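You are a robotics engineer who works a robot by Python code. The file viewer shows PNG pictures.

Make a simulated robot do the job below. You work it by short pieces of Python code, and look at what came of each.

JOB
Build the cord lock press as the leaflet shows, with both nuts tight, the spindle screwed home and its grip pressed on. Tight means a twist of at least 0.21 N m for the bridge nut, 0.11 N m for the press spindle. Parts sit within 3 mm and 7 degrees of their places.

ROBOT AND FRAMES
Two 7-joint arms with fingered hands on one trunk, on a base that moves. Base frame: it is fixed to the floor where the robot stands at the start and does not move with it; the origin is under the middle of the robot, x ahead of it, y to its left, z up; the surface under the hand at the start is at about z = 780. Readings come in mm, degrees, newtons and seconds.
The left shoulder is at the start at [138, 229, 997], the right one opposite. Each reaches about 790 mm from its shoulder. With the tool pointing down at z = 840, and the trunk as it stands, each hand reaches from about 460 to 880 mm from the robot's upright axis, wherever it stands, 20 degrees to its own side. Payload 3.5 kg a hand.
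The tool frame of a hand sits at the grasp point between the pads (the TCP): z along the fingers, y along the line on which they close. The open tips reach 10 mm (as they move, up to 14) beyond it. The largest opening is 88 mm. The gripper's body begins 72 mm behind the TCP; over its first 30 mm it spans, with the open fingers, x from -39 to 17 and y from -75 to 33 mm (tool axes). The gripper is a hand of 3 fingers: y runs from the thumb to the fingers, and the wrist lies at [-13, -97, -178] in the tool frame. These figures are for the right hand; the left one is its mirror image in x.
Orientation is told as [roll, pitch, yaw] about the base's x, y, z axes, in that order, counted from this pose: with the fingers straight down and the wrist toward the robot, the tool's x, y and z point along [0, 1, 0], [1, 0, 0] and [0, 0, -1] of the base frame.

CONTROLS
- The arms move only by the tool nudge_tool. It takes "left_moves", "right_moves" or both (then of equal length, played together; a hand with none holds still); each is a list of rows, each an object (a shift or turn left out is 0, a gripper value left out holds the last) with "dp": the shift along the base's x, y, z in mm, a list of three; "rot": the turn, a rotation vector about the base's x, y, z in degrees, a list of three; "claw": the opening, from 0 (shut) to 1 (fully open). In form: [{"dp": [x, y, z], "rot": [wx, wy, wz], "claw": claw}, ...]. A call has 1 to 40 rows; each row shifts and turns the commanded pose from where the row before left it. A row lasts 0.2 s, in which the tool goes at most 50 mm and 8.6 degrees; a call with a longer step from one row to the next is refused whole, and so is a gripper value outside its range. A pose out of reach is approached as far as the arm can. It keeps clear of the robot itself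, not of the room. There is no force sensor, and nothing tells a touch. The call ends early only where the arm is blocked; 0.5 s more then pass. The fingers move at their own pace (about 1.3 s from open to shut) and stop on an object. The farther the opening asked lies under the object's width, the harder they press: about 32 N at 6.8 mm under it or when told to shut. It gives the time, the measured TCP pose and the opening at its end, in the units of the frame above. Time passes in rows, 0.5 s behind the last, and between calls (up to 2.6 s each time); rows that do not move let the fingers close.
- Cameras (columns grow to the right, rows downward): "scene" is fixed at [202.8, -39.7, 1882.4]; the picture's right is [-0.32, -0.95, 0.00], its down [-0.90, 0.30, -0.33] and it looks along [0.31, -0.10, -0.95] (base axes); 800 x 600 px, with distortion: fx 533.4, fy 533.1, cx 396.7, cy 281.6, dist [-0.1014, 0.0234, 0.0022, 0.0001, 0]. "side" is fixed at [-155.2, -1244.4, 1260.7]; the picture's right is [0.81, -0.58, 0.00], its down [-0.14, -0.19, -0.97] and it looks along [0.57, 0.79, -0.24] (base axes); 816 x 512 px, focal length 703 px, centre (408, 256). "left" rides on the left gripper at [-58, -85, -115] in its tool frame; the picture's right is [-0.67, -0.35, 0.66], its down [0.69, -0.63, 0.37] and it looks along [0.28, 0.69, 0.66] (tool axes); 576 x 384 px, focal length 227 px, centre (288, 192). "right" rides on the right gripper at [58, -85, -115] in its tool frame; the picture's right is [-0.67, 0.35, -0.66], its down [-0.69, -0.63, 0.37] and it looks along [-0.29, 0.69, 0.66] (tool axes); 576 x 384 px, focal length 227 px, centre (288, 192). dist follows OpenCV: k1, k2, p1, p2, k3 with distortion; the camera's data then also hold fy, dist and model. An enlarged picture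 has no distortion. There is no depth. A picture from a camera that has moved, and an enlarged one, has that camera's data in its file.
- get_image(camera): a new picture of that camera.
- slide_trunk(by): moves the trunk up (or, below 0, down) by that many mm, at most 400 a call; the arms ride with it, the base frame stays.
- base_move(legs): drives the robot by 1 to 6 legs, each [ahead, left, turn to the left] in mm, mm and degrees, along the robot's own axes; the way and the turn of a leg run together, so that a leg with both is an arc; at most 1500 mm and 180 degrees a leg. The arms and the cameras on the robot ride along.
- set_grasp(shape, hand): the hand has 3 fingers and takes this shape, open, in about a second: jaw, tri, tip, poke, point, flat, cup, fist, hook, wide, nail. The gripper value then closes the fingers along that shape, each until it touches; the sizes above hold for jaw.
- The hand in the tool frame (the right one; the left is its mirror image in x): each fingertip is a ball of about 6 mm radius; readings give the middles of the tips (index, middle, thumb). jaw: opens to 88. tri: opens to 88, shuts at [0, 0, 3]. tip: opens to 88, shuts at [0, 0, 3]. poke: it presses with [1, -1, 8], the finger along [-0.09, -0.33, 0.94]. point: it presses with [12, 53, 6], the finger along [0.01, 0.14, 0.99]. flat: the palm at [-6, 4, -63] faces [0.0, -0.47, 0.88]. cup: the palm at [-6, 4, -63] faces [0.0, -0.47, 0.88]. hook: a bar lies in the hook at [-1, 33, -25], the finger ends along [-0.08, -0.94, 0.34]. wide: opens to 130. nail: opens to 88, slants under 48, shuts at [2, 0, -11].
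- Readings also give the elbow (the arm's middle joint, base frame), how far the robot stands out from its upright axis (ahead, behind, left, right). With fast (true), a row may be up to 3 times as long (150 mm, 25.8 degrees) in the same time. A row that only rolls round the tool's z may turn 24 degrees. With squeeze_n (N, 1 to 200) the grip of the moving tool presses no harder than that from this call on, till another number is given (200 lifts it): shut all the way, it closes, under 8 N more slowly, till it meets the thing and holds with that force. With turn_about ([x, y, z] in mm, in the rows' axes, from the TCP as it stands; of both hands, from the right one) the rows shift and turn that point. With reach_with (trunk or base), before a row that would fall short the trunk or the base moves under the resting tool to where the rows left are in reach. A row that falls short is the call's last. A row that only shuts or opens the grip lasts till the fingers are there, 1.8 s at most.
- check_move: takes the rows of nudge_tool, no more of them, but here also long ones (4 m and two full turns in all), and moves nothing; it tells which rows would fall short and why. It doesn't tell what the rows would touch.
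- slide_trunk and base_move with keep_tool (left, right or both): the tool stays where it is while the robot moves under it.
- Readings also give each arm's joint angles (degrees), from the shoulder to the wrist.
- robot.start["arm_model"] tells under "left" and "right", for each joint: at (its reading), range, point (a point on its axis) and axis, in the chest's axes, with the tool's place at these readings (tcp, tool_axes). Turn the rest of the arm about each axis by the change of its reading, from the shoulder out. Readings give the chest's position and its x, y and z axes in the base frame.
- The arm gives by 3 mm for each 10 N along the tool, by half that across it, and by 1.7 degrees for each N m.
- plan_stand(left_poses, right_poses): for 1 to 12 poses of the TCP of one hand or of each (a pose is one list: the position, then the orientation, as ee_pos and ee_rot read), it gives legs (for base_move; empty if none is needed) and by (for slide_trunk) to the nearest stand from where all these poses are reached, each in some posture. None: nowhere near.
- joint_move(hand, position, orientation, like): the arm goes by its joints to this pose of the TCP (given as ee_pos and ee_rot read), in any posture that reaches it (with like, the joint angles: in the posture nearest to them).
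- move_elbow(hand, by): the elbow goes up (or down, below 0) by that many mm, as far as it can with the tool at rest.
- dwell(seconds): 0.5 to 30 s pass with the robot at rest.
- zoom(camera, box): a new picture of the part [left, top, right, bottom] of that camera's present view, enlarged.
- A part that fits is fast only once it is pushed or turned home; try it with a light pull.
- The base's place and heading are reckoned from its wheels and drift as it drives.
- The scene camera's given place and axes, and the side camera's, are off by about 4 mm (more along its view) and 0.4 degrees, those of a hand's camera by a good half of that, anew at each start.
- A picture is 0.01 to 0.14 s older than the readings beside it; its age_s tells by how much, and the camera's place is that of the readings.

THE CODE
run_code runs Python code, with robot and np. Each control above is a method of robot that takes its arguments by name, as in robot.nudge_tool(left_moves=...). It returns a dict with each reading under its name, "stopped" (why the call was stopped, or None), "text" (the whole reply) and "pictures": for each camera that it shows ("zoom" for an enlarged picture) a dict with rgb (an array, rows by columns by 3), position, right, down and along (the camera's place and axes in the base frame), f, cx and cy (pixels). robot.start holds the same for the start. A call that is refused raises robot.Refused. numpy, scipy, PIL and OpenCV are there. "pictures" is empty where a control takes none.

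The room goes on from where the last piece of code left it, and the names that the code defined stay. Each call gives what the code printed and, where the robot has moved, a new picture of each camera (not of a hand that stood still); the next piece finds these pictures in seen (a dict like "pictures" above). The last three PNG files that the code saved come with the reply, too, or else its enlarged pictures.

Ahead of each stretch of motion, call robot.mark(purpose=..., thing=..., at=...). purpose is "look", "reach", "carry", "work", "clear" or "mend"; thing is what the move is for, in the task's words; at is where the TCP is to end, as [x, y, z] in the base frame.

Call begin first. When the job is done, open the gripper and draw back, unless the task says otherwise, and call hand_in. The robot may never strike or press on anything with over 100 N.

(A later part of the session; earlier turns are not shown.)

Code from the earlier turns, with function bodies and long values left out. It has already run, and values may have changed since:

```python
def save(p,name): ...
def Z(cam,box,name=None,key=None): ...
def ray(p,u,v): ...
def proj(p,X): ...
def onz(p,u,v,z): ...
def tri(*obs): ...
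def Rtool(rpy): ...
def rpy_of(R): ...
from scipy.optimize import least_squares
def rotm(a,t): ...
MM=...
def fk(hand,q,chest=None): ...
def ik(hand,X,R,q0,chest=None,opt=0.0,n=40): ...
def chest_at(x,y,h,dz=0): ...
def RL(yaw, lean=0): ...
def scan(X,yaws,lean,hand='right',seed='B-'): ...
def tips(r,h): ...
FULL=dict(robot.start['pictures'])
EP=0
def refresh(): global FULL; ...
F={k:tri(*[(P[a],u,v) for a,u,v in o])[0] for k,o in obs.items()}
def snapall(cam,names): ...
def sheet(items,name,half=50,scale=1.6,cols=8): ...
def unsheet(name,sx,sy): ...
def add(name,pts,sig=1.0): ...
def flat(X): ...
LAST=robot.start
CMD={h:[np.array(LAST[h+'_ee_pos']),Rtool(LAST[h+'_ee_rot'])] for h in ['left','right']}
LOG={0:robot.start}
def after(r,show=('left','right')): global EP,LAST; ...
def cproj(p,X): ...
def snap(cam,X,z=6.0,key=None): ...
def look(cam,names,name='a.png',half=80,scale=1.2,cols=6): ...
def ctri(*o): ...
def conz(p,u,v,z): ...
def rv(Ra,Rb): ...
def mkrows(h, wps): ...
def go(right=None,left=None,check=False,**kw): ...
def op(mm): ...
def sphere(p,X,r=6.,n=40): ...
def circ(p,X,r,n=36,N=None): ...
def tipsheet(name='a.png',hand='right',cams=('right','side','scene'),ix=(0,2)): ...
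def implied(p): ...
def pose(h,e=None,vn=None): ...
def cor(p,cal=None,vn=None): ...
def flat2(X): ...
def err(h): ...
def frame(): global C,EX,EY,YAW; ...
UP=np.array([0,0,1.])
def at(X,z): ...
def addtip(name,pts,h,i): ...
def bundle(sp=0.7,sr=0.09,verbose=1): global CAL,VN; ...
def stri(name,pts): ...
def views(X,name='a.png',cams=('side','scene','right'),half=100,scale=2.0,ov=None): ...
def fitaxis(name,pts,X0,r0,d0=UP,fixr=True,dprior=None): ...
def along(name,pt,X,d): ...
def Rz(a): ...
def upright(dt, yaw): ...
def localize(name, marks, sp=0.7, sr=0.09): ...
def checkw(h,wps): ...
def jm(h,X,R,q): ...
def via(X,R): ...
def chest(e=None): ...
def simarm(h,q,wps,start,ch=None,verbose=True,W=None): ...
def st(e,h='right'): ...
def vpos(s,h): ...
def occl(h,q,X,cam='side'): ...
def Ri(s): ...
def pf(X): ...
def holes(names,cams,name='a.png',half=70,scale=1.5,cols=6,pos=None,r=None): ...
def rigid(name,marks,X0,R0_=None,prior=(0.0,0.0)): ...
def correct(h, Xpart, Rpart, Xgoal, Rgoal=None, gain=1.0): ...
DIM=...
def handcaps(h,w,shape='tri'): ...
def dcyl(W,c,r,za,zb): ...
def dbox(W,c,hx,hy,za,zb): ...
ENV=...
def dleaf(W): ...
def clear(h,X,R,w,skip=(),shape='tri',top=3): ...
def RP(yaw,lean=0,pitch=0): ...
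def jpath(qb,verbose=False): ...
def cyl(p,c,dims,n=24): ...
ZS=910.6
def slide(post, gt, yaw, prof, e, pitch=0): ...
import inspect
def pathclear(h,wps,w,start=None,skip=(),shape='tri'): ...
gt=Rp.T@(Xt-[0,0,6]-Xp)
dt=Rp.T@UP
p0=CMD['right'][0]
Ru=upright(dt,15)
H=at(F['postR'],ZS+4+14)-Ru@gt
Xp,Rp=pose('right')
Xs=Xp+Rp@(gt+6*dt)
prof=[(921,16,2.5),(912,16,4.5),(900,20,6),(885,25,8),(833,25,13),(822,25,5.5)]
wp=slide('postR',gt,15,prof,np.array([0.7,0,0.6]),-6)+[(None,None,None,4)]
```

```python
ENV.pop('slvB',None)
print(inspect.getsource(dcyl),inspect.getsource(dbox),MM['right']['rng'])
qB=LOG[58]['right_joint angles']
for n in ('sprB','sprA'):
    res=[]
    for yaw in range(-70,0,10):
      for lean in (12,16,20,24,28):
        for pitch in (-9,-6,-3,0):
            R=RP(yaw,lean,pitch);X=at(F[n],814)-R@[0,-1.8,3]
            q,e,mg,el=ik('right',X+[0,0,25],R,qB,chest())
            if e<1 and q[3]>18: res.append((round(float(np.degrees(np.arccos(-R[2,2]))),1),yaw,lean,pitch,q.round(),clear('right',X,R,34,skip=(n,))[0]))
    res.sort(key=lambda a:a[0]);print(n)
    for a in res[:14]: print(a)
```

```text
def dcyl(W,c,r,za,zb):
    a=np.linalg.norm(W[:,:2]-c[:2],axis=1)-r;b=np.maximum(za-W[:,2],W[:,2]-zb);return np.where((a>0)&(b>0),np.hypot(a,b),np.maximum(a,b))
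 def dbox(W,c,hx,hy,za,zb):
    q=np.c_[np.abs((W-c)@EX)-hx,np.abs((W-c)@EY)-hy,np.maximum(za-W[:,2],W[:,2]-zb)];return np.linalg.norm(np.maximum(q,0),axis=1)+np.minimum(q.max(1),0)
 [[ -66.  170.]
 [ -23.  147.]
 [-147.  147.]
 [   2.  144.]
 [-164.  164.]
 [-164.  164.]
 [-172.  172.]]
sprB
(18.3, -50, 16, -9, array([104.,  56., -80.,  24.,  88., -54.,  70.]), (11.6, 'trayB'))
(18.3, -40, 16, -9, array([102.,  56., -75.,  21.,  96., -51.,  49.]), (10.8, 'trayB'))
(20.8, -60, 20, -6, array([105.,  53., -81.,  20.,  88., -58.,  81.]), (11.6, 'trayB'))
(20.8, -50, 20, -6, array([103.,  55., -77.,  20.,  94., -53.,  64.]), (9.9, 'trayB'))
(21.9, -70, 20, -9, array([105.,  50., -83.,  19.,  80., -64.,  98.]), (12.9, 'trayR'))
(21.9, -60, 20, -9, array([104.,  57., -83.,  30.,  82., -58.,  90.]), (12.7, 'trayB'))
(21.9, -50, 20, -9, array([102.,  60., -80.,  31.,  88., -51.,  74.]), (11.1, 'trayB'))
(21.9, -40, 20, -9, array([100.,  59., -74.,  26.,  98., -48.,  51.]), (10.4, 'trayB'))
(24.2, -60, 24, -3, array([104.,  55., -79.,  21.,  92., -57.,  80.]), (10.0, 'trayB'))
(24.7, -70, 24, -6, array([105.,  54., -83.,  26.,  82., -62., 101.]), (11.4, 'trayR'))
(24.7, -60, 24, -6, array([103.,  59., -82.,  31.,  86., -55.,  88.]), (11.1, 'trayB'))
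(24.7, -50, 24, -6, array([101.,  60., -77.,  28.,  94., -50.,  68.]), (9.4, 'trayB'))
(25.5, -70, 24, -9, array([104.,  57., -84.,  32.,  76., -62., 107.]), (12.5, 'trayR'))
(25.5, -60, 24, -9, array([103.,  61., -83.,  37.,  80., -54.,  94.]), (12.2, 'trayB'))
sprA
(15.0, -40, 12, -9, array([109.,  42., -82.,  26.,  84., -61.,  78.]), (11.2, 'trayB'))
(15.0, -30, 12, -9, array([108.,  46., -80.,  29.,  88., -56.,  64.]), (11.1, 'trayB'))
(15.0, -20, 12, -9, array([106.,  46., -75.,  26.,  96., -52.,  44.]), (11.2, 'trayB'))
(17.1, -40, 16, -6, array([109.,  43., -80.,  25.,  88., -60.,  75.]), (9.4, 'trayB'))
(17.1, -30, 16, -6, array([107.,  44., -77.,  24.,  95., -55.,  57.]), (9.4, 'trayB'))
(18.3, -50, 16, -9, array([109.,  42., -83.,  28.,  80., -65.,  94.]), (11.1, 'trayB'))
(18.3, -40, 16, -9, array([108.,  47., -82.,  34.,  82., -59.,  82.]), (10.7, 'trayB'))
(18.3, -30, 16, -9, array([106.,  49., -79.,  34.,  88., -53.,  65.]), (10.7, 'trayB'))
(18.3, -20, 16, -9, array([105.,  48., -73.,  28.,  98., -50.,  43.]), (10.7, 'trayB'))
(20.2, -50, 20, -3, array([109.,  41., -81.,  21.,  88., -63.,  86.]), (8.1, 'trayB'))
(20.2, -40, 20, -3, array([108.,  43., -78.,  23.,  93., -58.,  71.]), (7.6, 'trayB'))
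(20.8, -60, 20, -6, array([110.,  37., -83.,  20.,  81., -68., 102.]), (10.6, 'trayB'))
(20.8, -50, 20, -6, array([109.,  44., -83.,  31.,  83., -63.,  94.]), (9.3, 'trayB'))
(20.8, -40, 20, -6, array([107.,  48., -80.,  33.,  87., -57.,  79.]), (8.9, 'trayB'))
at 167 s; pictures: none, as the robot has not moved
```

```python
RS=RP(-35,20,-7);XS=at(F['sprA'],812.5)-RS@[0,-1.8,3]
p0,Rc=CMD['right'];ax=-Rc[:,2];xr=Rc[:,0]*[1,1,0]
wp=[(p0+[0,0,30]-xr*6,None,None,14),(p0+[0,0,80]-xr*45,None,None,30),(np.array([560,-300,950.]),RP(2,24,-6),None,45),(np.array([780,-345,910.]),RP(-28,21,-7),op(36),48),(XS+[0,0,52],RS,None,32),(XS+[0,0,30],RS,None,11),(None,None,None,4)]
pathclear('right',wp+[(XS,RS)],38,skip=('sprA',))
o=simarm('right',LAST['right_joint angles'],wp+[(XS,RS)],st(EP,'right'));checkw('right',wp+[(XS,RS)])
```

```text
[ 471. -231.  853.] (7.5, 'postR', np.float64(0.2))
   [ 481. -265.  903.] (9.1, 'postR', np.float64(0.1))
   [ 560. -300.  950.] (32.4, 'postR', np.float64(0.06))
   [ 780. -345.  910.] (83.3, 'knob', np.float64(1.0))
   [ 852. -333.  868.] (59.1, 'leaf', np.float64(1.0))
   [ 852. -333.  846.] (38.0, 'trayB', np.float64(1.0))
   [ 852. -333.  846.] (38.0, 'trayB', np.float64(1.0))
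   [ 852. -333.  816.] (8.0, 'trayB', np.float64(1.0))
[ 471. -231.  853.] [ 86. 115. -68. 139. 102. -30.  51.] e0 m5 [ 166. -520. 1072.] 1072
[ 481. -265.  903.] [ 92. 120. -66. 132. 128. -39.  33.] e0 m12 [ 143. -517. 1080.] 1075
[ 560. -300.  950.] [ 94. 110. -59. 116. 120. -53.  54.] e0 m28 [ 192. -518. 1068.] 1068
[ 780. -345.  910.] [102.  71. -65.  70.  87. -66.  80.] e0 m68 [ 366. -436. 1015.] 1015
[ 852. -333.  868.] [105.  50. -68.  37.  82. -61.  73.] e0 m35 [ 426. -345.  994.] 994
[ 852. -333.  846.] [103.  50. -68.  38.  81. -58.  74.] e0 m36 [ 425. -347.  984.] 984
[ 852. -333.  846.] [103.  50. -68.  38.  81. -58.  74.] e0 m36 [ 425. -347.  984.] 984
[ 852. -333.  816.] [100.  49. -69.  38.  79. -55.  75.] e0 m36 [ 425. -347.  969.] 969
every row is in reach
at 167 s; pictures: scene, side
```

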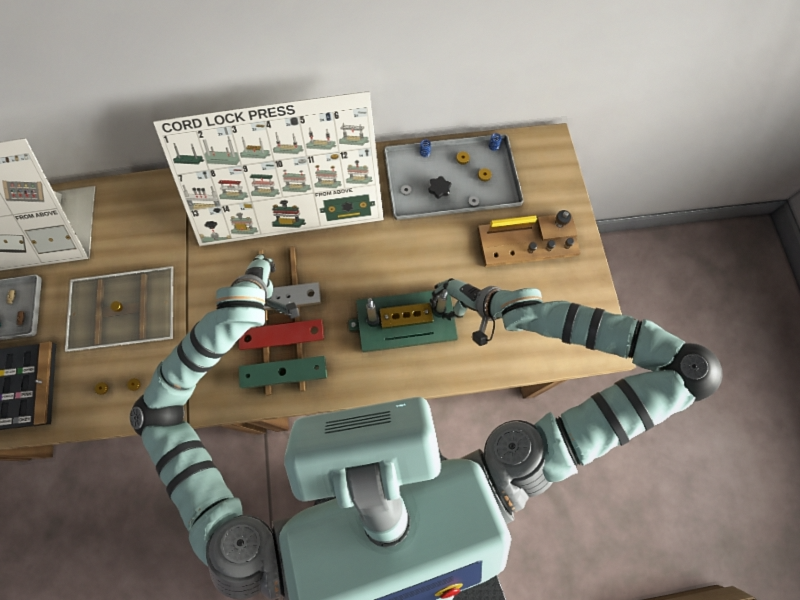

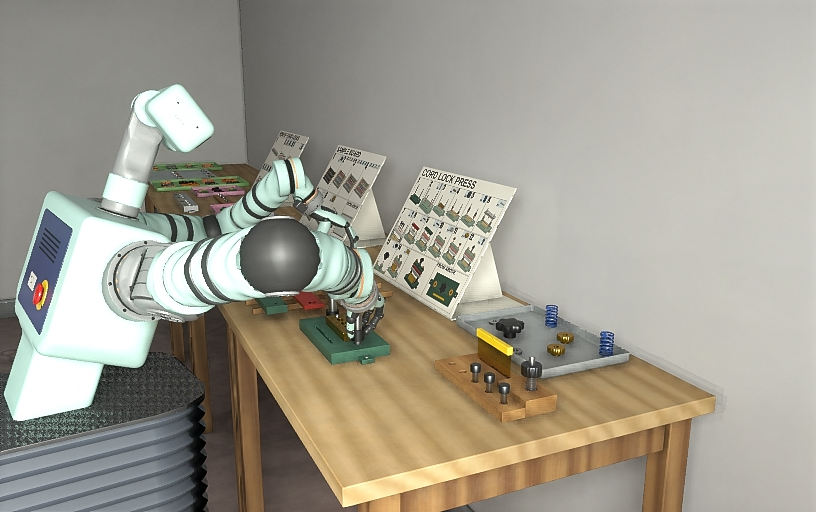

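```python
f=dict(FULL['scene']);f['cam']='scene';f['ep']=EP
for u,v in ((567,124),(520,128),(400,140),(635,368)): print(pf(conz(f,u,v,781)))
print(pf(F['sprA']),pf(F['sprB']),pf(F['trBL']),pf(F['trBR']))
pts,rs=handcaps('right',36);W=XS+pts@RS.T;print(((W-C)@EX+rs).max())
Z('side',[640,340,776,425],'a.png')
```

```text
[ 445.7 -466.   781. ]
[ 446.7 -345.1  781. ]
[447.3 -46.2 781. ]
[-169.  -465.2  781. ]
[398.9 -99.8 824.7] [ 396.9 -267.5  824.8] [418.7  -7.9 799. ] [ 417.9 -302.8  799. ]
438.1542365912969
at 167 s; pictures: a.png
```

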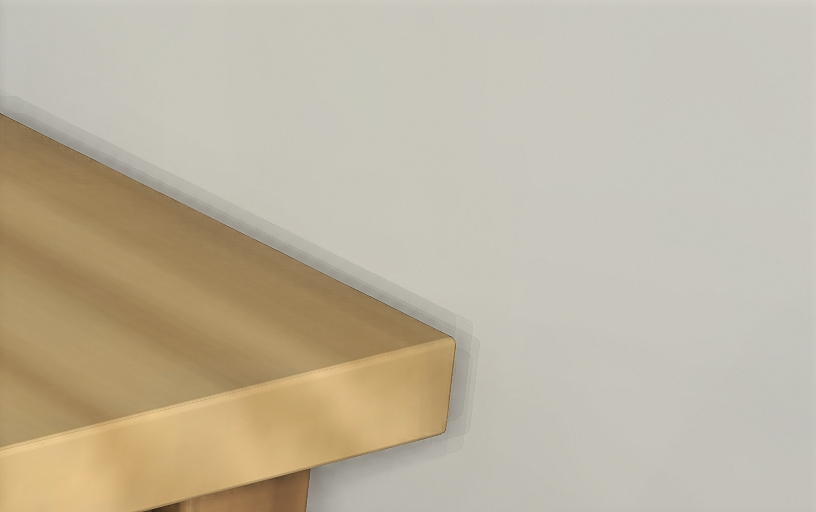

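```python
ENV['wall']=lambda W:446-(W-C)@EX
ENV['slvL']=lambda W:dcyl(W,F['postL'],13,800,820.8);ENV['slvR']=lambda W:dcyl(W,F['postR'],13,800,820.8)
pathclear('right',wp[3:]+[(XS,RS)],38,skip=('sprA',),start=wp[2][:2])
robot.mark(purpose='clear',thing='second spacer sleeve',at=[float(a) for a in wp[1][0]])
r=go(right=[(None,None,op(38),4)])
robot.mark(purpose='reach',thing='first spring',at=[float(a) for a in XS])
r=go(right=wp)
views(F['sprA'],'a.png',('side','scene','right'),half=200,scale=1.3,ov=lambda p:cyl(p,F['sprA'],DIM['spr'])+[sphere(p,t) for t in tips(LAST,'right')])
```

```text
[ 780. -345.  910.] (75.2, 'wall', np.float64(1.0))
   [ 852. -333.  868.] (7.8, 'wall', np.float64(1.0))
   [ 852. -333.  846.] (7.8, 'wall', np.float64(1.0))
   [ 852. -333.  846.] (7.8, 'wall', np.float64(1.0))
   [ 852. -333.  816.] (7.8, 'wall', np.float64(1.0))
EP 61 t 168.3 stopped None
right [ 469.4 -224.7  825.3] [24.9 -6.  14.6] err [0.39 0.95 1.96] [-0.1  -0.03 -0.41] w 37.4 
   tips [[7.1, 24.6, 3.6], [-8.0, 24.8, 3.6], [-0.5, -26.2, 2.2]] q [82.9, 113.1, -70.2, 140.0, 87.6, -25.9, 59.2]
EP 62 t 173.4 stopped None
right [ 852.4 -334.   846. ] [ 20.2  -6.8 -34.8] err [-0.02 -0.79  0.48] [0.28 0.05 0.22] w 36.5 
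   tips [[6.9, 24.3, 3.5], [-8.8, 23.4, 3.8], [0.0, -25.0, 1.8]] q [103.7, 51.4, -69.2, 39.4, 81.6, -58.2, 74.9]
at 173 s; pictures: scene, right, side, a.png
```

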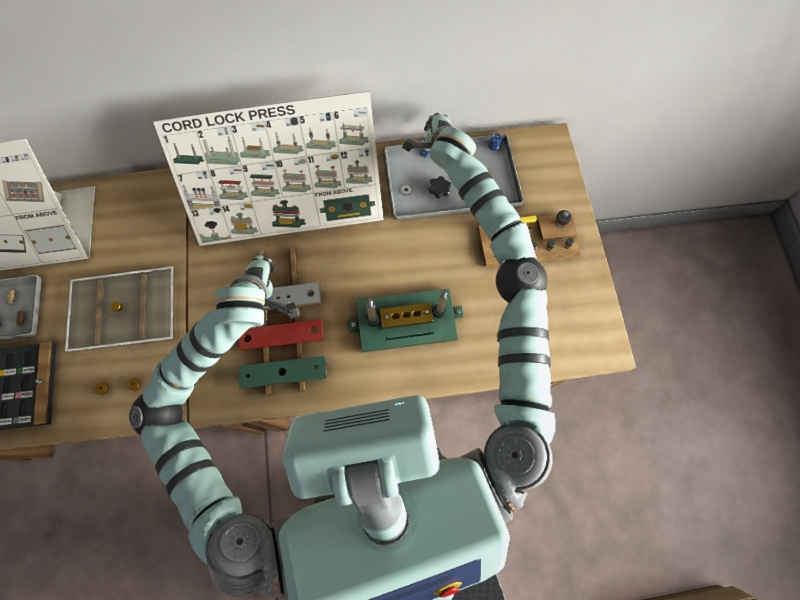

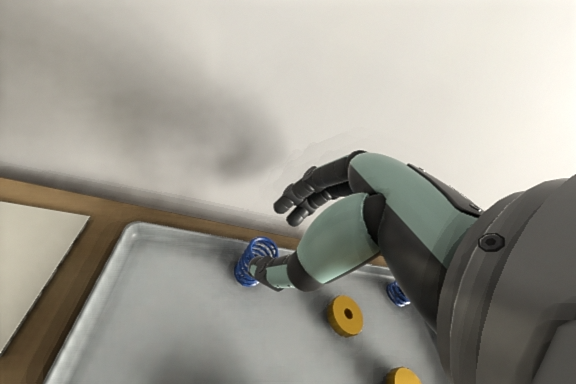

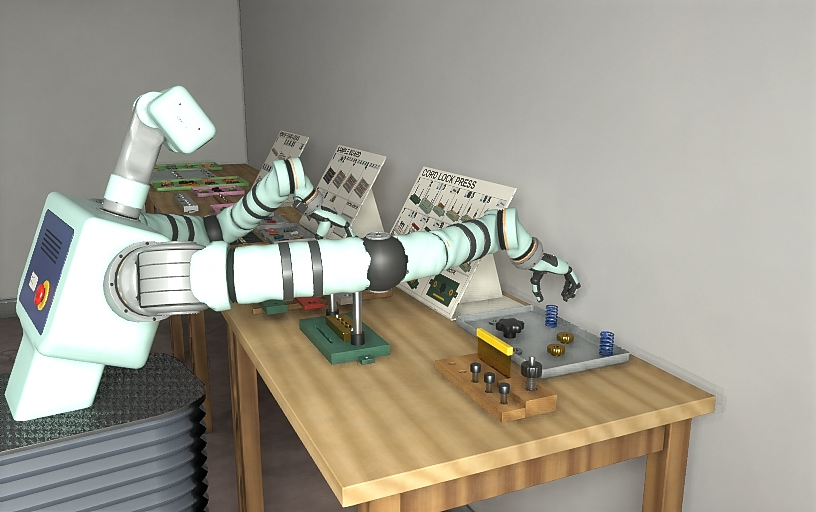

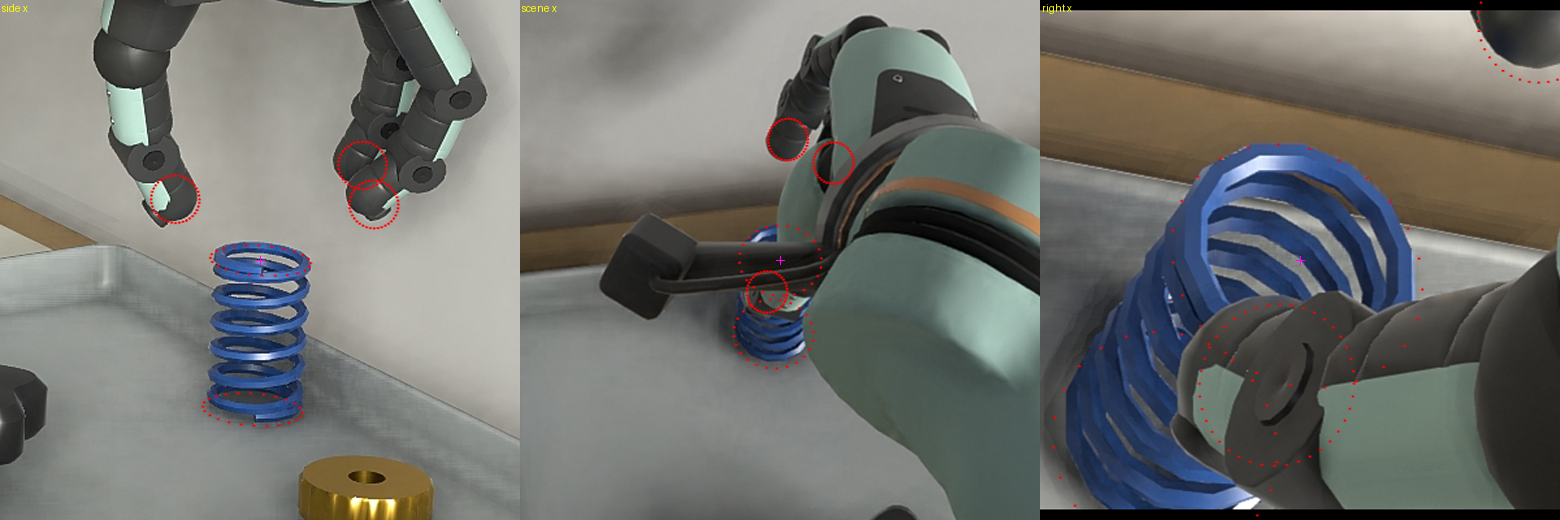

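```python
e=err('right');G=XS-e*0.6
r=go(right=[(G+[0,0,8],RS,None,11),(G,RS,None,4),(None,None,None,4),(None,None,0.0,4)],squeeze_n=8)
views(F['sprA']-[0,0,15],'a.png',('side','scene','right'),half=200,scale=1.3,ov=lambda p:cyl(p,F['sprA'],DIM['spr'])+[sphere(p,t) for t in tips(LAST,'right')])
print(tips(LAST,'right')-F['sprA'])
```

```text
EP 63 t 176.0 stopped None
right [ 852.1 -333.   815.6] [ 20.2  -6.8 -34.8] err [-0.33 -0.26  0.37] [0.28 0.05 0.22] w 16.5 
   tips [[8.0, 13.2, 3.8], [-8.2, 10.9, 4.7], [-0.5, -19.9, 2.9]] q [100.8, 50.6, -69.4, 39.5, 79.2, -54.8, 75.6]
[[ 16.152  -1.748  -8.288]
 [  6.403 -13.109 -14.954]
 [-15.364  10.063 -14.283]]
at 176 s; pictures: scene, right, side, a.png
```

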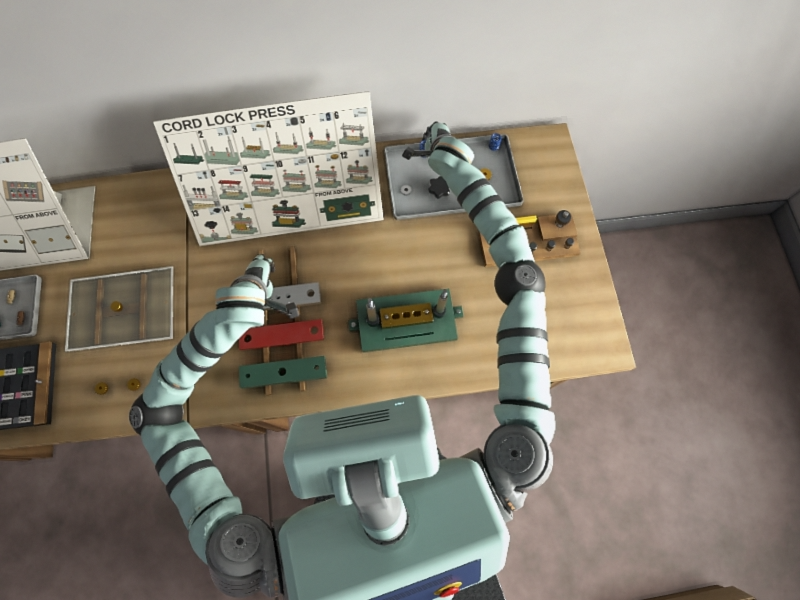

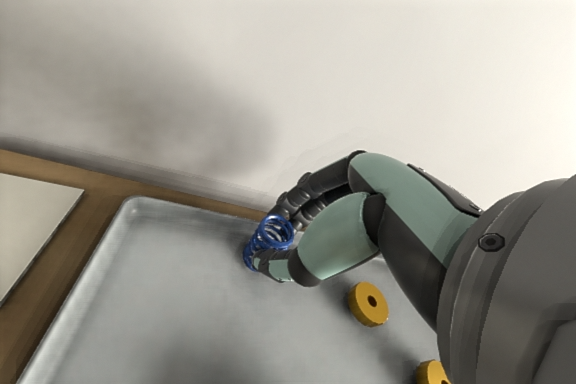

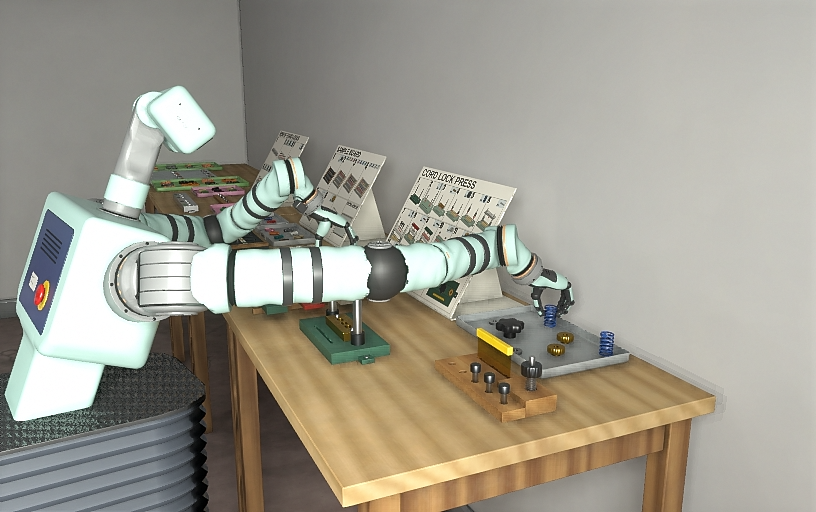

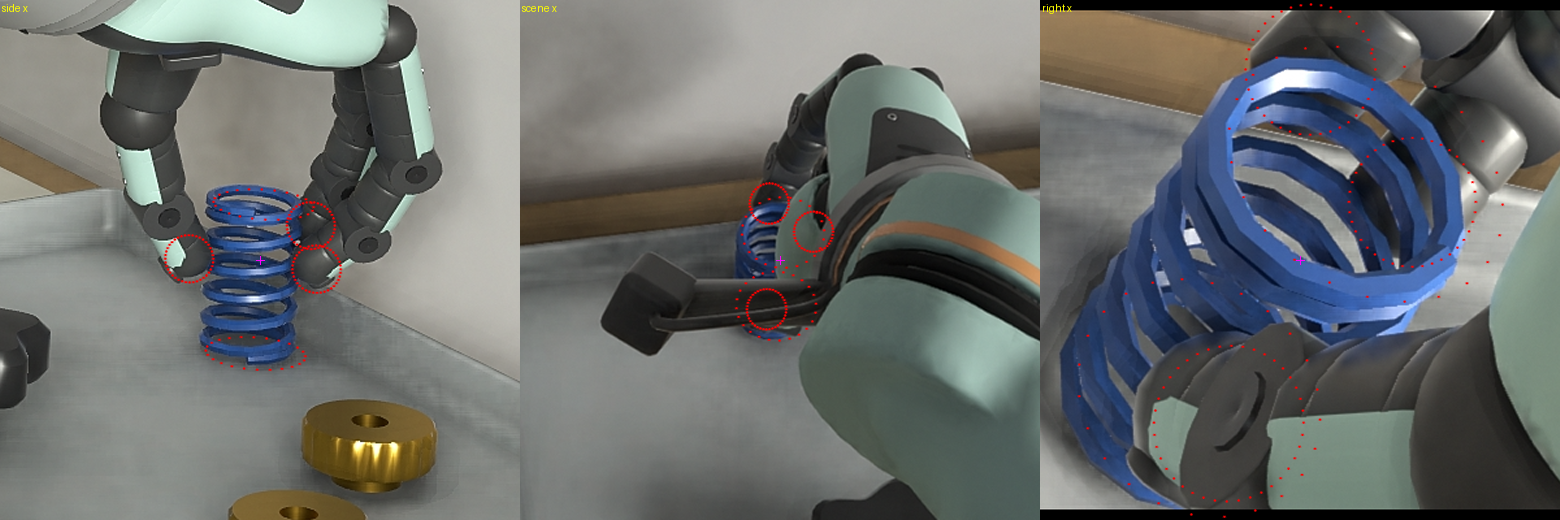

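```python
Xt,rs_=stri('a.png',[(254,202),(1333,174)]);print(Xt-F['sprA'],rs_)
Xp,Rp=pose('right');gt=Rp.T@(Xt-[0,0,12]-Xp);dt=Rp.T@UP;print(gt,dt)
Ru=upright(dt,3);print(rpy_of(Ru))
H=at(F['postL'],944.6+4+28)-Ru@gt
p0=CMD['right'][0]
wp=[(p0+[0,0,10],None,None,5),(p0+[-8,0,45],None,None,20),(np.array([740,-300,930.]),upright(dt,-24),None,40),(H+[40,-35,16],upright(dt,-1),None,45),(H+[8,-7,8],Ru,None,22),(H,Ru,None,7),(None,None,None,4)]
pathclear('right',wp,20,skip=('sprA',))
prof=[(940,20,8),(925,20,3),(900,24,8),(853,24,12)]
o=simarm('right',LAST['right_joint angles'],wp[:-1]+slide('postL',gt,3,prof,np.zeros(3),-7),st(EP,'right'));print(occl('right',o[5][0],at(F['postL'],950)))
pathclear('right',slide('postL',gt,3,prof,np.zeros(3),-7),24,start=(H,Ru))
```

```text
[-0.26   3.096 -0.446] [0.23, 0.23]
[ 2.181 -3.419  4.009] [ 0.343  0.118 -0.932]
[20.2 -6.8  3. ]
   [ 852. -333.  825.] (11.6, 'wall', np.float64(1.0))
   [ 844. -333.  860.] (13.1, 'wall', np.float64(0.2))
   [ 740. -300.  930.] (24.5, 'wall', np.float64(0.05))
   [ 537. -125.  996.] (55.9, 'postL', np.float64(1.0))
   [505. -97. 988.] (32.3, 'postL', np.float64(1.0))
   [497. -90. 980.] (24.9, 'postL', np.float64(1.0))
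   [497. -90. 980.] (24.9, 'postL', np.float64(1.0))
[ 852. -333.  825.] [102.  51. -69.  39.  80. -56.  75.] e0 m37 [ 426. -350.  976.] 976
[ 844. -333.  860.] [104.  54. -69.  44.  82. -61.  77.] e0 m42 [ 420. -363.  993.] 985
[ 740. -300.  930.] [105.  76. -66.  84.  90. -72.  88.] e0 m60 [ 350. -450. 1032.] 998
[ 537. -125.  996.] [119.  83. -61. 126. 106. -86. 109.] e0 m18 [ 320. -458. 1083.] 1035
[505. -97. 988.] [120.  81. -61. 131. 106. -86. 113.] e0 m13 [ 327. -451. 1087.] 1085
[497. -90. 980.] [121.  80. -62. 133. 105. -87. 117.] e0 m11 [ 331. -448. 1087.] 1087
[497. -90. 943.] [116.  80. -63. 137.  97. -84. 119.] e0 m7 [ 335. -451. 1072.] 1072
[497. -90. 928.] [114.  79. -64. 138.  94. -83. 120.] e0 m6 [ 337. -452. 1065.] 1065
[497. -90. 903.] [107.  81. -64. 141.  85. -77. 121.] e0 m3 [ 331. -463. 1046.] 1046
[497. -90. 856.] [100.  79. -67. 143.  73. -75. 124.] e0 m1 [ 338. -464. 1020.] 1020
32.0
   [497. -90. 943.] (3.7, 'postL', np.float64(1.0))
   [497. -90. 928.] (3.7, 'postL', np.float64(1.0))
   [497. -90. 903.] (-0.3, 'postL', np.float64(1.0))
   [497. -90. 856.] (-0.3, 'postL', np.float64(1.0))
at 176 s; pictures: none, as the robot has not moved
```

```python
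YS=12;Ru=upright(dt,YS);H=at(F['postL'],944.6+4+28)-Ru@gt
wp=[(p0+[0,0,10],None,None,5),(p0+[-8,0,45],None,None,20),(np.array([740,-300,930.]),upright(dt,-22),None,40),(H+[40,-35,16],upright(dt,YS-4),None,45),(H+[8,-7,8],Ru,None,22),(H,Ru,None,7),(None,None,None,4)]
o=simarm('right',LAST['right_joint angles'],wp[:-1]+slide('postL',gt,YS,prof,np.zeros(3),-7),st(EP,'right'),verbose=False);print(o[-1][0].round(),occl('right',o[5][0],at(F['postL'],950)))
robot.mark(purpose='carry',thing='first spring',at=[float(a) for a in at(F['postL'],853)])
r=go(right=wp)
Xp,Rp=pose('right');Xs=Xp+Rp@(gt+12*dt);print(Xs-F['postL'])
views(at(F['postL'],958),'a.png',('side','scene','right'),half=200,scale=1.3,ov=lambda p:cyl(p,at(F['postL'],Xs[2]),DIM['spr'])+[circ(p,at(F['postL'],ZS),8),circ(p,at(F['postL'],944.6),4)])
```

```text
[ 96.  81. -63. 140.  75. -64. 107.] 24.0
EP 64 t 180.9 stopped None
right [497.9 -89.5 980.2] [20.1 -6.8 12. ] err [0.32 0.19 0.21] [-0.1  -0.02 -0.01] w 15.4 
   tips [[8.0, 13.2, 3.8], [-7.0, 10.9, 3.7], [0.9, -17.9, 2.9]] q [113.6, 81.2, -57.9, 131.6, 104.4, -78.2, 101.7]
[ 0.32   0.201 44.417]
at 181 s; pictures: scene, right, side, a.png
```

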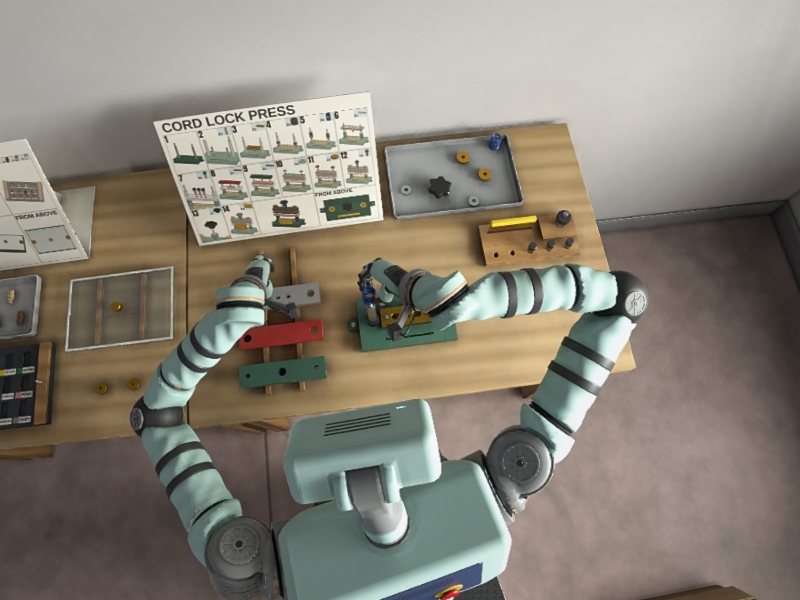

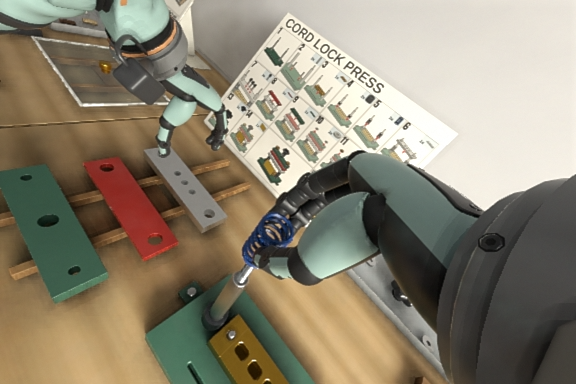

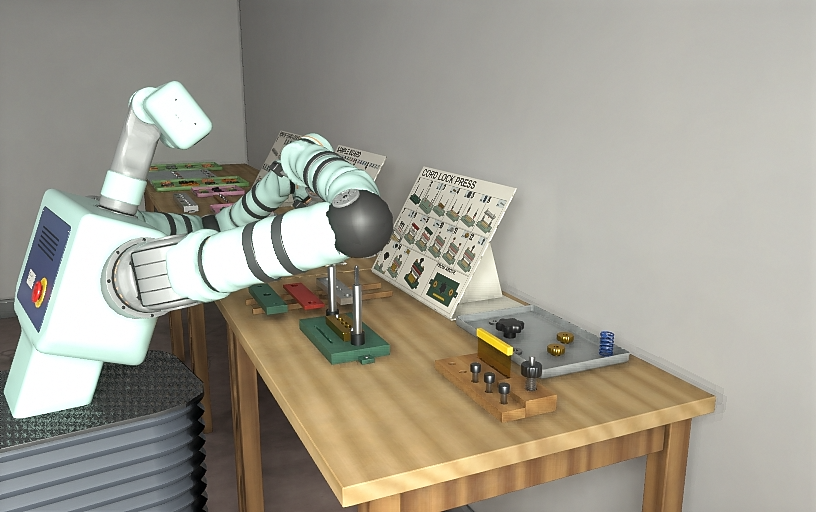

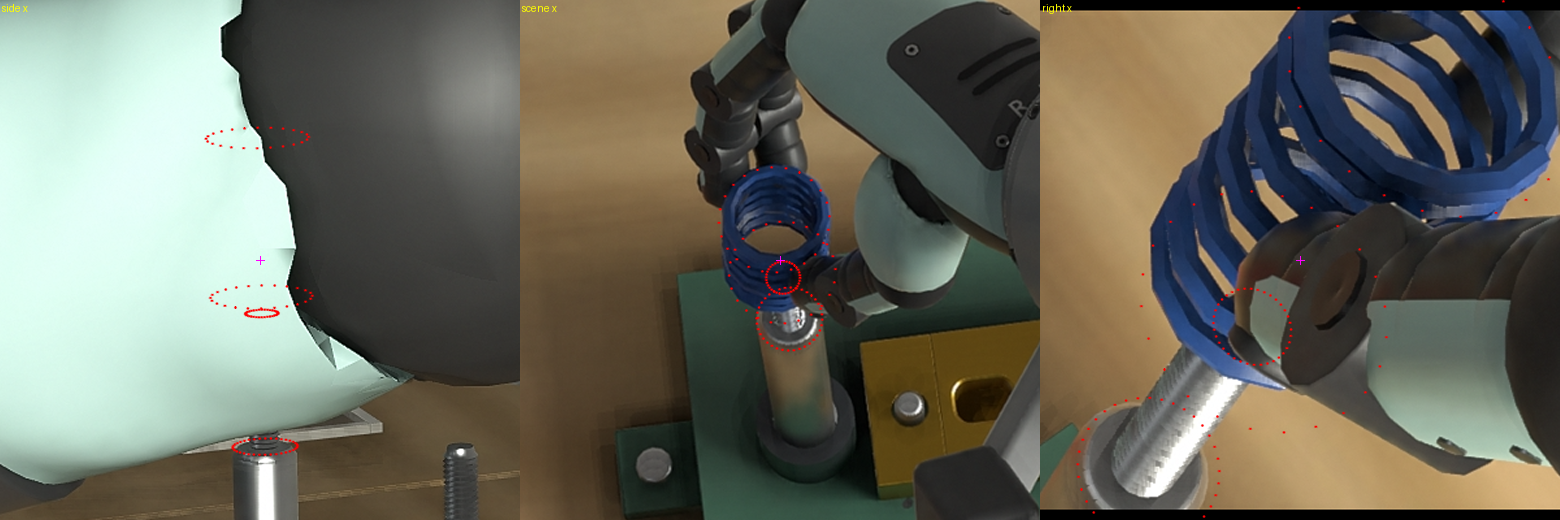

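```python
def big(X,name,cams,half=250,scale=1.5,ov=None,z=6):
    it=[]
    for c in cams:
        p=snap(c,X,z=z if not isinstance(z,dict) else z.get(c,6))
        if p is not None: it.append((p,cproj(p,X),c+' x',ov(p) if ov else []))
    hs=half
    sheet(it,name,half=hs,scale=scale,cols=3)
big(at(F['postL'],968),'a.png',('right',),half=280,scale=1.6,z=4.5)
big(at(F['postL'],968),'b.png',('scene','left'),half=90,scale=4.5)
```

```text
at 181 s; pictures: a.png, b.png
```

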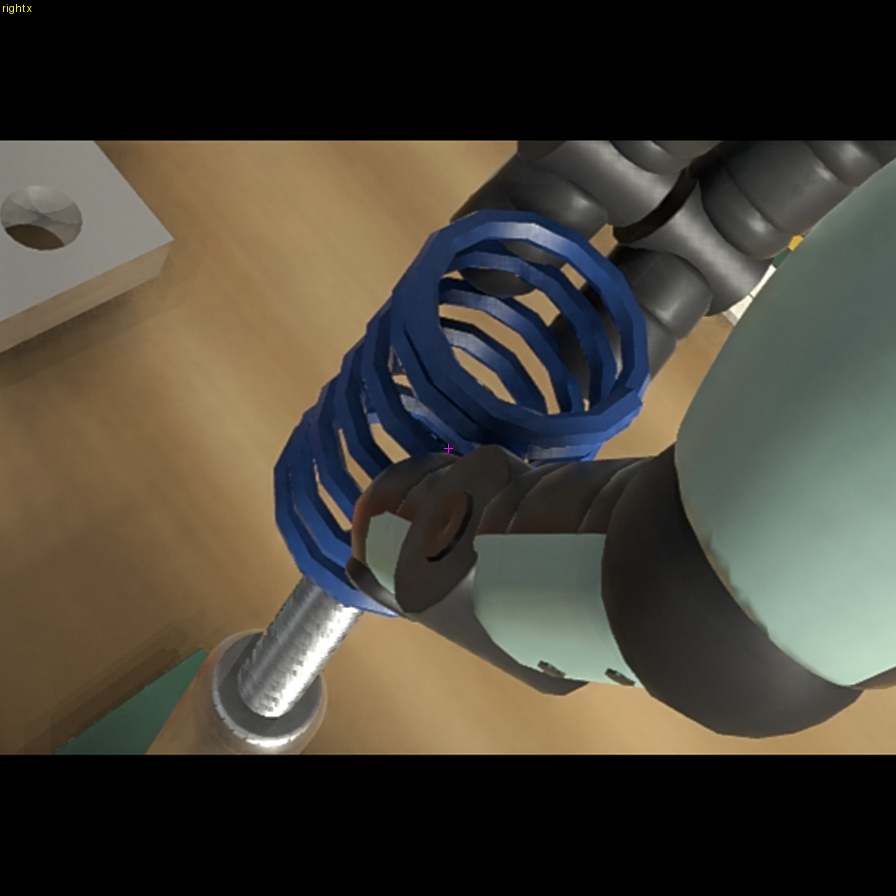

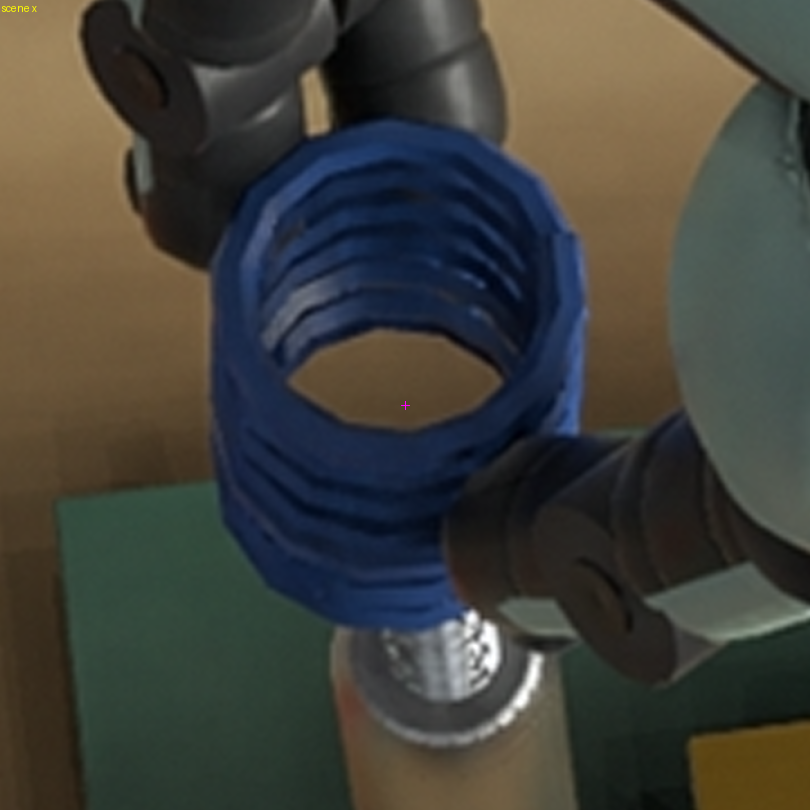

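```python
def ringfit(marks,X0,d0=UP,prior=0.0,verbose=True):
    # marks: (sheet,sx,sy,dz,r): a point on the ring of radius r at dz along the axis from X; r=0: its centre
    o=[(cor(unsheet(n,a,b)[0]),)+unsheet(n,a,b)[1:3]+(dz,r) for n,a,b,dz,r in marks]
    def un(x):
        d=np.array(d0,float)+[x[3],x[4],0];return X0+x[:3],d/np.linalg.norm(d)
    def f(x):
        X,d=un(x);out=[]
        for p,u,v,dz,r in o:
            c=X+d*dz
            if r==0: out+=list((proj(p,c)-[u,v])*((c-p['position'])@p['along'])/p['f'])
            else:
                a=np.cross([0,1.,0],d);a/=np.linalg.norm(a);b=np.cross(d,a);t=np.linspace(0,2*np.pi,720)[:,None]
                q=proj(p,c+r*(a*np.cos(t)+b*np.sin(t)));k=np.linalg.norm(q-[u,v],axis=1).argmin();tg=q[(k+1)%719]-q[k-1 if k else 718];tg/=np.linalg.norm(tg)
                out.append(np.cross(tg,np.array([u,v])-q[k])*((c-p['position'])@p['along'])/p['f'])
        return np.r_[out,x[3:]*prior,x[:3]*1e-3]
    s=least_squares(f,np.zeros(5),diff_step=None,x_scale=[1,1,1,.03,.03]);X,d=un(s.x)
    if verbose: print('X',X.round(2),'d',d.round(3),'tilt',np.degrees(np.arccos(d[2])).round(1),'res',s.fun[:-5].round(2))
    return X,d
Xt,d=ringfit([('a.png',523,323,-1,0),('b.png',398,293,-1,0),('a.png',274,490,-39,12),('a.png',290,555,-39,12),('a.png',345,606,-39,12),('a.png',390,617,-39,12),('b.png',222,515,-39,12),('b.png',270,588,-39,12),('b.png',345,626,-39,12),('b.png',425,630,-39,12),('b.png',390,328,-39,9.3)],at(F['postL'],989))
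print(Xt-F['postL'],Xt-40*d-F['postL'])
print(stri('a.png',[(268,690)]*1) if False else '', [conz(*unsheet(n,a,b)[:3],ZS)-F['postL'] for n,a,b in (('a.png',268,688),('b.png',441,643))])
```

```text
X [494.3  -86.78 989.85] d [-0.043 -0.035  0.998] tilt 3.2 res [ 0.96  0.35 -0.85  0.63  0.37  0.19 -0.05 -0.28 -0.31 -0.16 -0.11  0.15  0.08]
[ 0.409  0.178 45.467] [2.113 1.578 5.528]
 [array([ -0.366,   0.484, -33.783]), array([  0.774,  -0.077, -33.783])]
at 181 s; pictures: none, as the robot has not moved
```

```python
Xp,Rp=pose('right');gt=Rp.T@(Xt-12*d-Xp);dt=Rp.T@d;Ru=upright(dt,YS);l0,pi0,_=rpy_of(Ru);print(gt,dt,l0,pi0)
e=err('right')
prof=[(972,l0,3),(946,l0,9),(934,l0,3),(905,max(l0,22),10),(862,max(l0,22),14),(851,max(l0,22),5.5)]
wp=slide('postL',gt,YS,prof,e,pi0)+[(None,None,None,4)]
def palmclear(h,X,R,post):
    pts,rs=handcaps(h,24);k=pts[:,2]<-20;W=X+pts[k]@R.T;return (ENV[post](W)-rs[k]).min().round(1)
print([palmclear('right',w[0],w[1],'postL') for w in wp[:-1]])
o=simarm('right',LAST['right_joint angles'],wp[:-1],st(EP,'right'))
```

```text
[ 2.785 -2.627  3.186] [ 0.319  0.07  -0.945] 18.64254716871849 -3.9930401535571205
[np.float64(45.3), np.float64(24.1), np.float64(17.4), np.float64(15.9), np.float64(11.9), np.float64(11.7)]
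[497. -90. 974.] [115.  80. -59. 130. 108. -81. 101.] e0 m14 [ 330. -451. 1079.] 1079
[497. -90. 948.] [111.  80. -60. 133. 102. -79. 103.] e0 m11 [ 331. -454. 1068.] 1068
[497. -90. 936.] [110.  80. -61. 134. 100. -78. 103.] e0 m10 [ 332. -456. 1063.] 1063
[497. -90. 907.] [103.  81. -61. 136.  92. -71. 103.] e0 m8 [ 328. -465. 1045.] 1045
[497. -90. 864.] [ 97.  79. -63. 138.  82. -68. 106.] e0 m6 [ 331. -466. 1022.] 1022
[497. -90. 853.] [ 95.  79. -64. 138.  79. -68. 106.] e0 m6 [ 332. -466. 1016.] 1016
at 181 s; pictures: none, as the robot has not moved
```

```python
prof=[(972,l0,3),(946,l0,9),(934,l0,3),(905,20,10),(862,20,14),(851,20,5.5)]
wp=slide('postL',gt,YS,prof,e,pi0)+[(None,None,None,4)]
print([palmclear('right',w[0],w[1],'postL') for w in wp[:-1]])
r=go(right=wp)
views(at(F['postL'],845),'a.png',('side','scene','right'),half=200,scale=1.3,ov=lambda p:cyl(p,at(F['postL'],860.8),DIM['spr']))
```

```text
[np.float64(45.3), np.float64(24.1), np.float64(17.4), np.float64(15.6), np.float64(9.9), np.float64(9.9)]
EP 65 t 184.9 stopped None
right [496.9 -89.4 852.8] [20.  -3.8 12. ] err [ 0.04  0.8  -0.27] [-0.04  0.19  0.  ] w 15.5 
   tips [[7.5, 12.7, 3.3], [-7.1, 10.5, 3.5], [1.1, -18.5, 2.5]] q [98.0, 78.4, -65.2, 138.2, 80.1, -70.5, 107.6]
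at 185 s; pictures: scene, right, side, a.png
```

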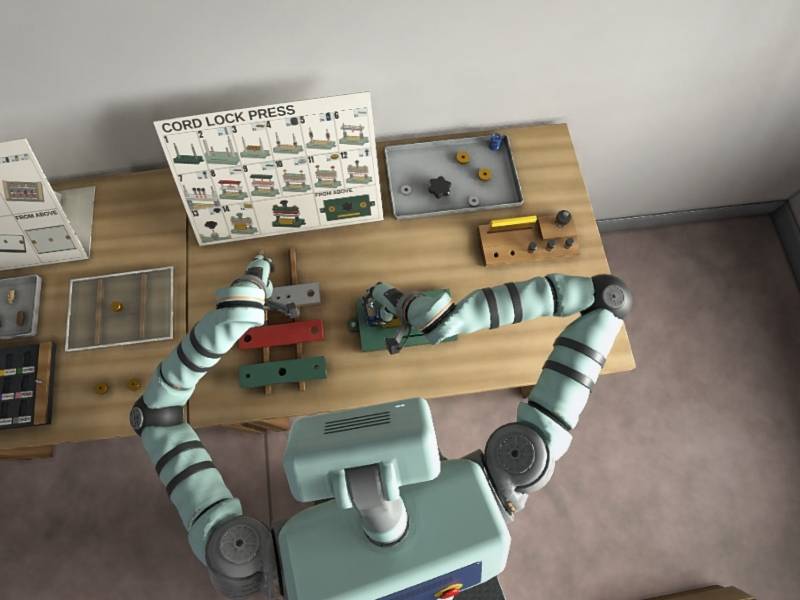

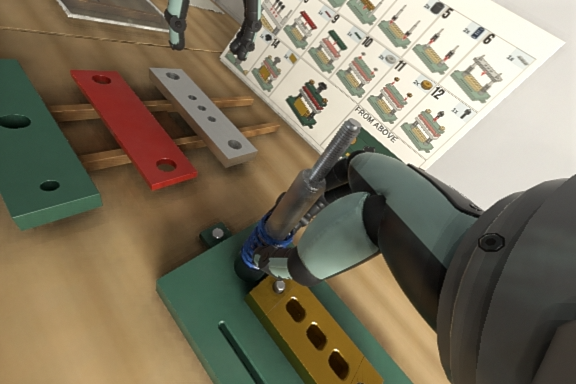

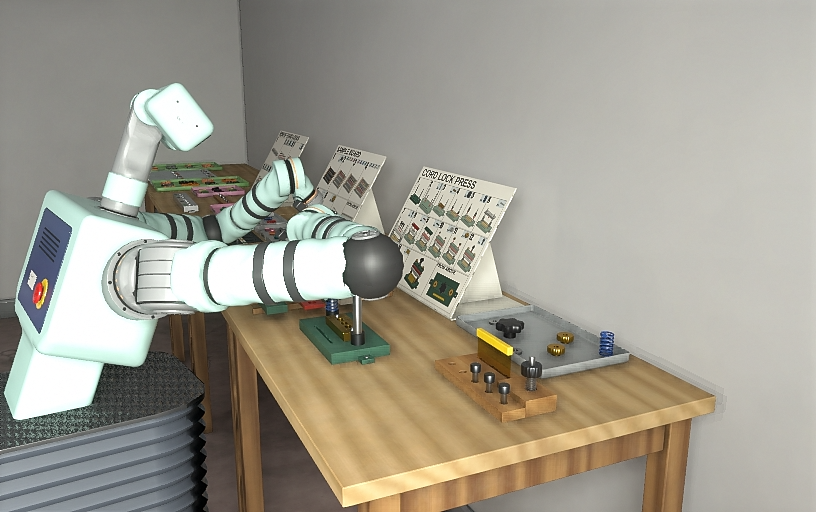

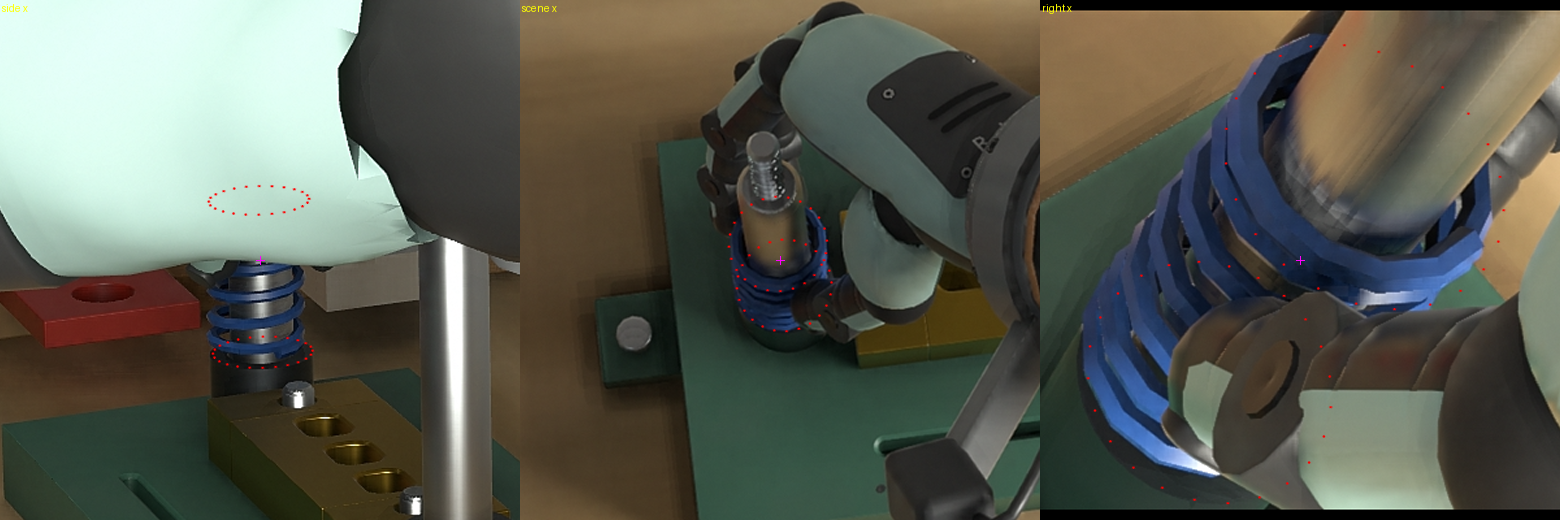

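```python
ENV.pop('sprA',None);ENV['sprL']=lambda W:dcyl(W,F['postL'],12,820,860.8)
RS=RP(-50,21,-8);XS=at(F['sprB'],812.5)-RS@[1.5,-2.8,3]
p0,Rc=CMD['right'];xr=Rc[:,0]*[1,1,0]
wp=[(p0+[0,0,25]-xr*6,None,None,14),(p0+[0,0,85]-xr*35,None,None,30),(np.array([560,-180,975.]),RP(4,20,-5),None,45),(np.array([765,-445,910.]),RP(-42,21,-8),op(36),48),(XS+[0,0,52],RS,None,32),(XS+[0,0,30],RS,None,11),(None,None,None,4)]
pathclear('right',wp+[(XS,RS)],38,skip=('sprB',))
o=simarm('right',LAST['right_joint angles'],wp+[(XS,RS)],st(EP,'right'))
rows,_=mkrows('right',wp+[(XS,RS,None,10)]);print(len(rows),robot.check_move(right_moves=rows)['text'][:200])
```

```text
[498. -96. 878.] (3.9, 'sprL', np.float64(0.25))
   [ 505. -122.  938.] (9.9, 'postL', np.float64(0.1))
   [ 560. -180.  975.] (33.4, 'postL', np.float64(0.07))
   [ 765. -445.  910.] (73.1, 'postR', np.float64(0.02))
   [ 817. -499.  867.] (15.8, 'wall', np.float64(1.0))
   [ 817. -499.  845.] (15.8, 'wall', np.float64(1.0))
   [ 817. -499.  845.] (15.8, 'wall', np.float64(1.0))
   [ 817. -499.  815.] (8.7, 'trayB', np.float64(1.0))
[498. -96. 878.] [101.  81. -64. 137.  87. -71. 104.] e0 m7 [ 331. -467. 1034.] 1034
[ 505. -122.  938.] [108.  87. -60. 133. 103. -71.  94.] e0 m11 [ 303. -479. 1061.] 1042
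[ 560. -180.  975.] [109.  91. -59. 121. 108. -74.  86.] e0 m23 [ 287. -487. 1067.] 1063
[ 765. -445.  910.] [100.  78. -67.  68.  84. -66.  87.] e0 m66 [ 341. -461. 1024.] 1024
[ 817. -499.  867.] [101.  61. -68.  33.  83. -57.  73.] e0 m31 [ 400. -399.  997.] 997
[ 817. -499.  845.] [ 99.  61. -68.  34.  82. -55.  74.] e0 m32 [ 399. -401.  987.] 987
[ 817. -499.  845.] [ 99.  61. -68.  34.  82. -55.  74.] e0 m32 [ 399. -401.  987.] 987
[ 817. -499.  815.] [ 96.  60. -69.  33.  80. -51.  74.] e0 m31 [ 399. -401.  973.] 973
24 every row is in reach
right fingertips at the last pose, as now bent (base frame): [[831.0, -502.0, 816.0], [820.0, -511.0, 811.0], [806.0, -484.0, 811.0]]
at 185 s; pictures: scene, side
```

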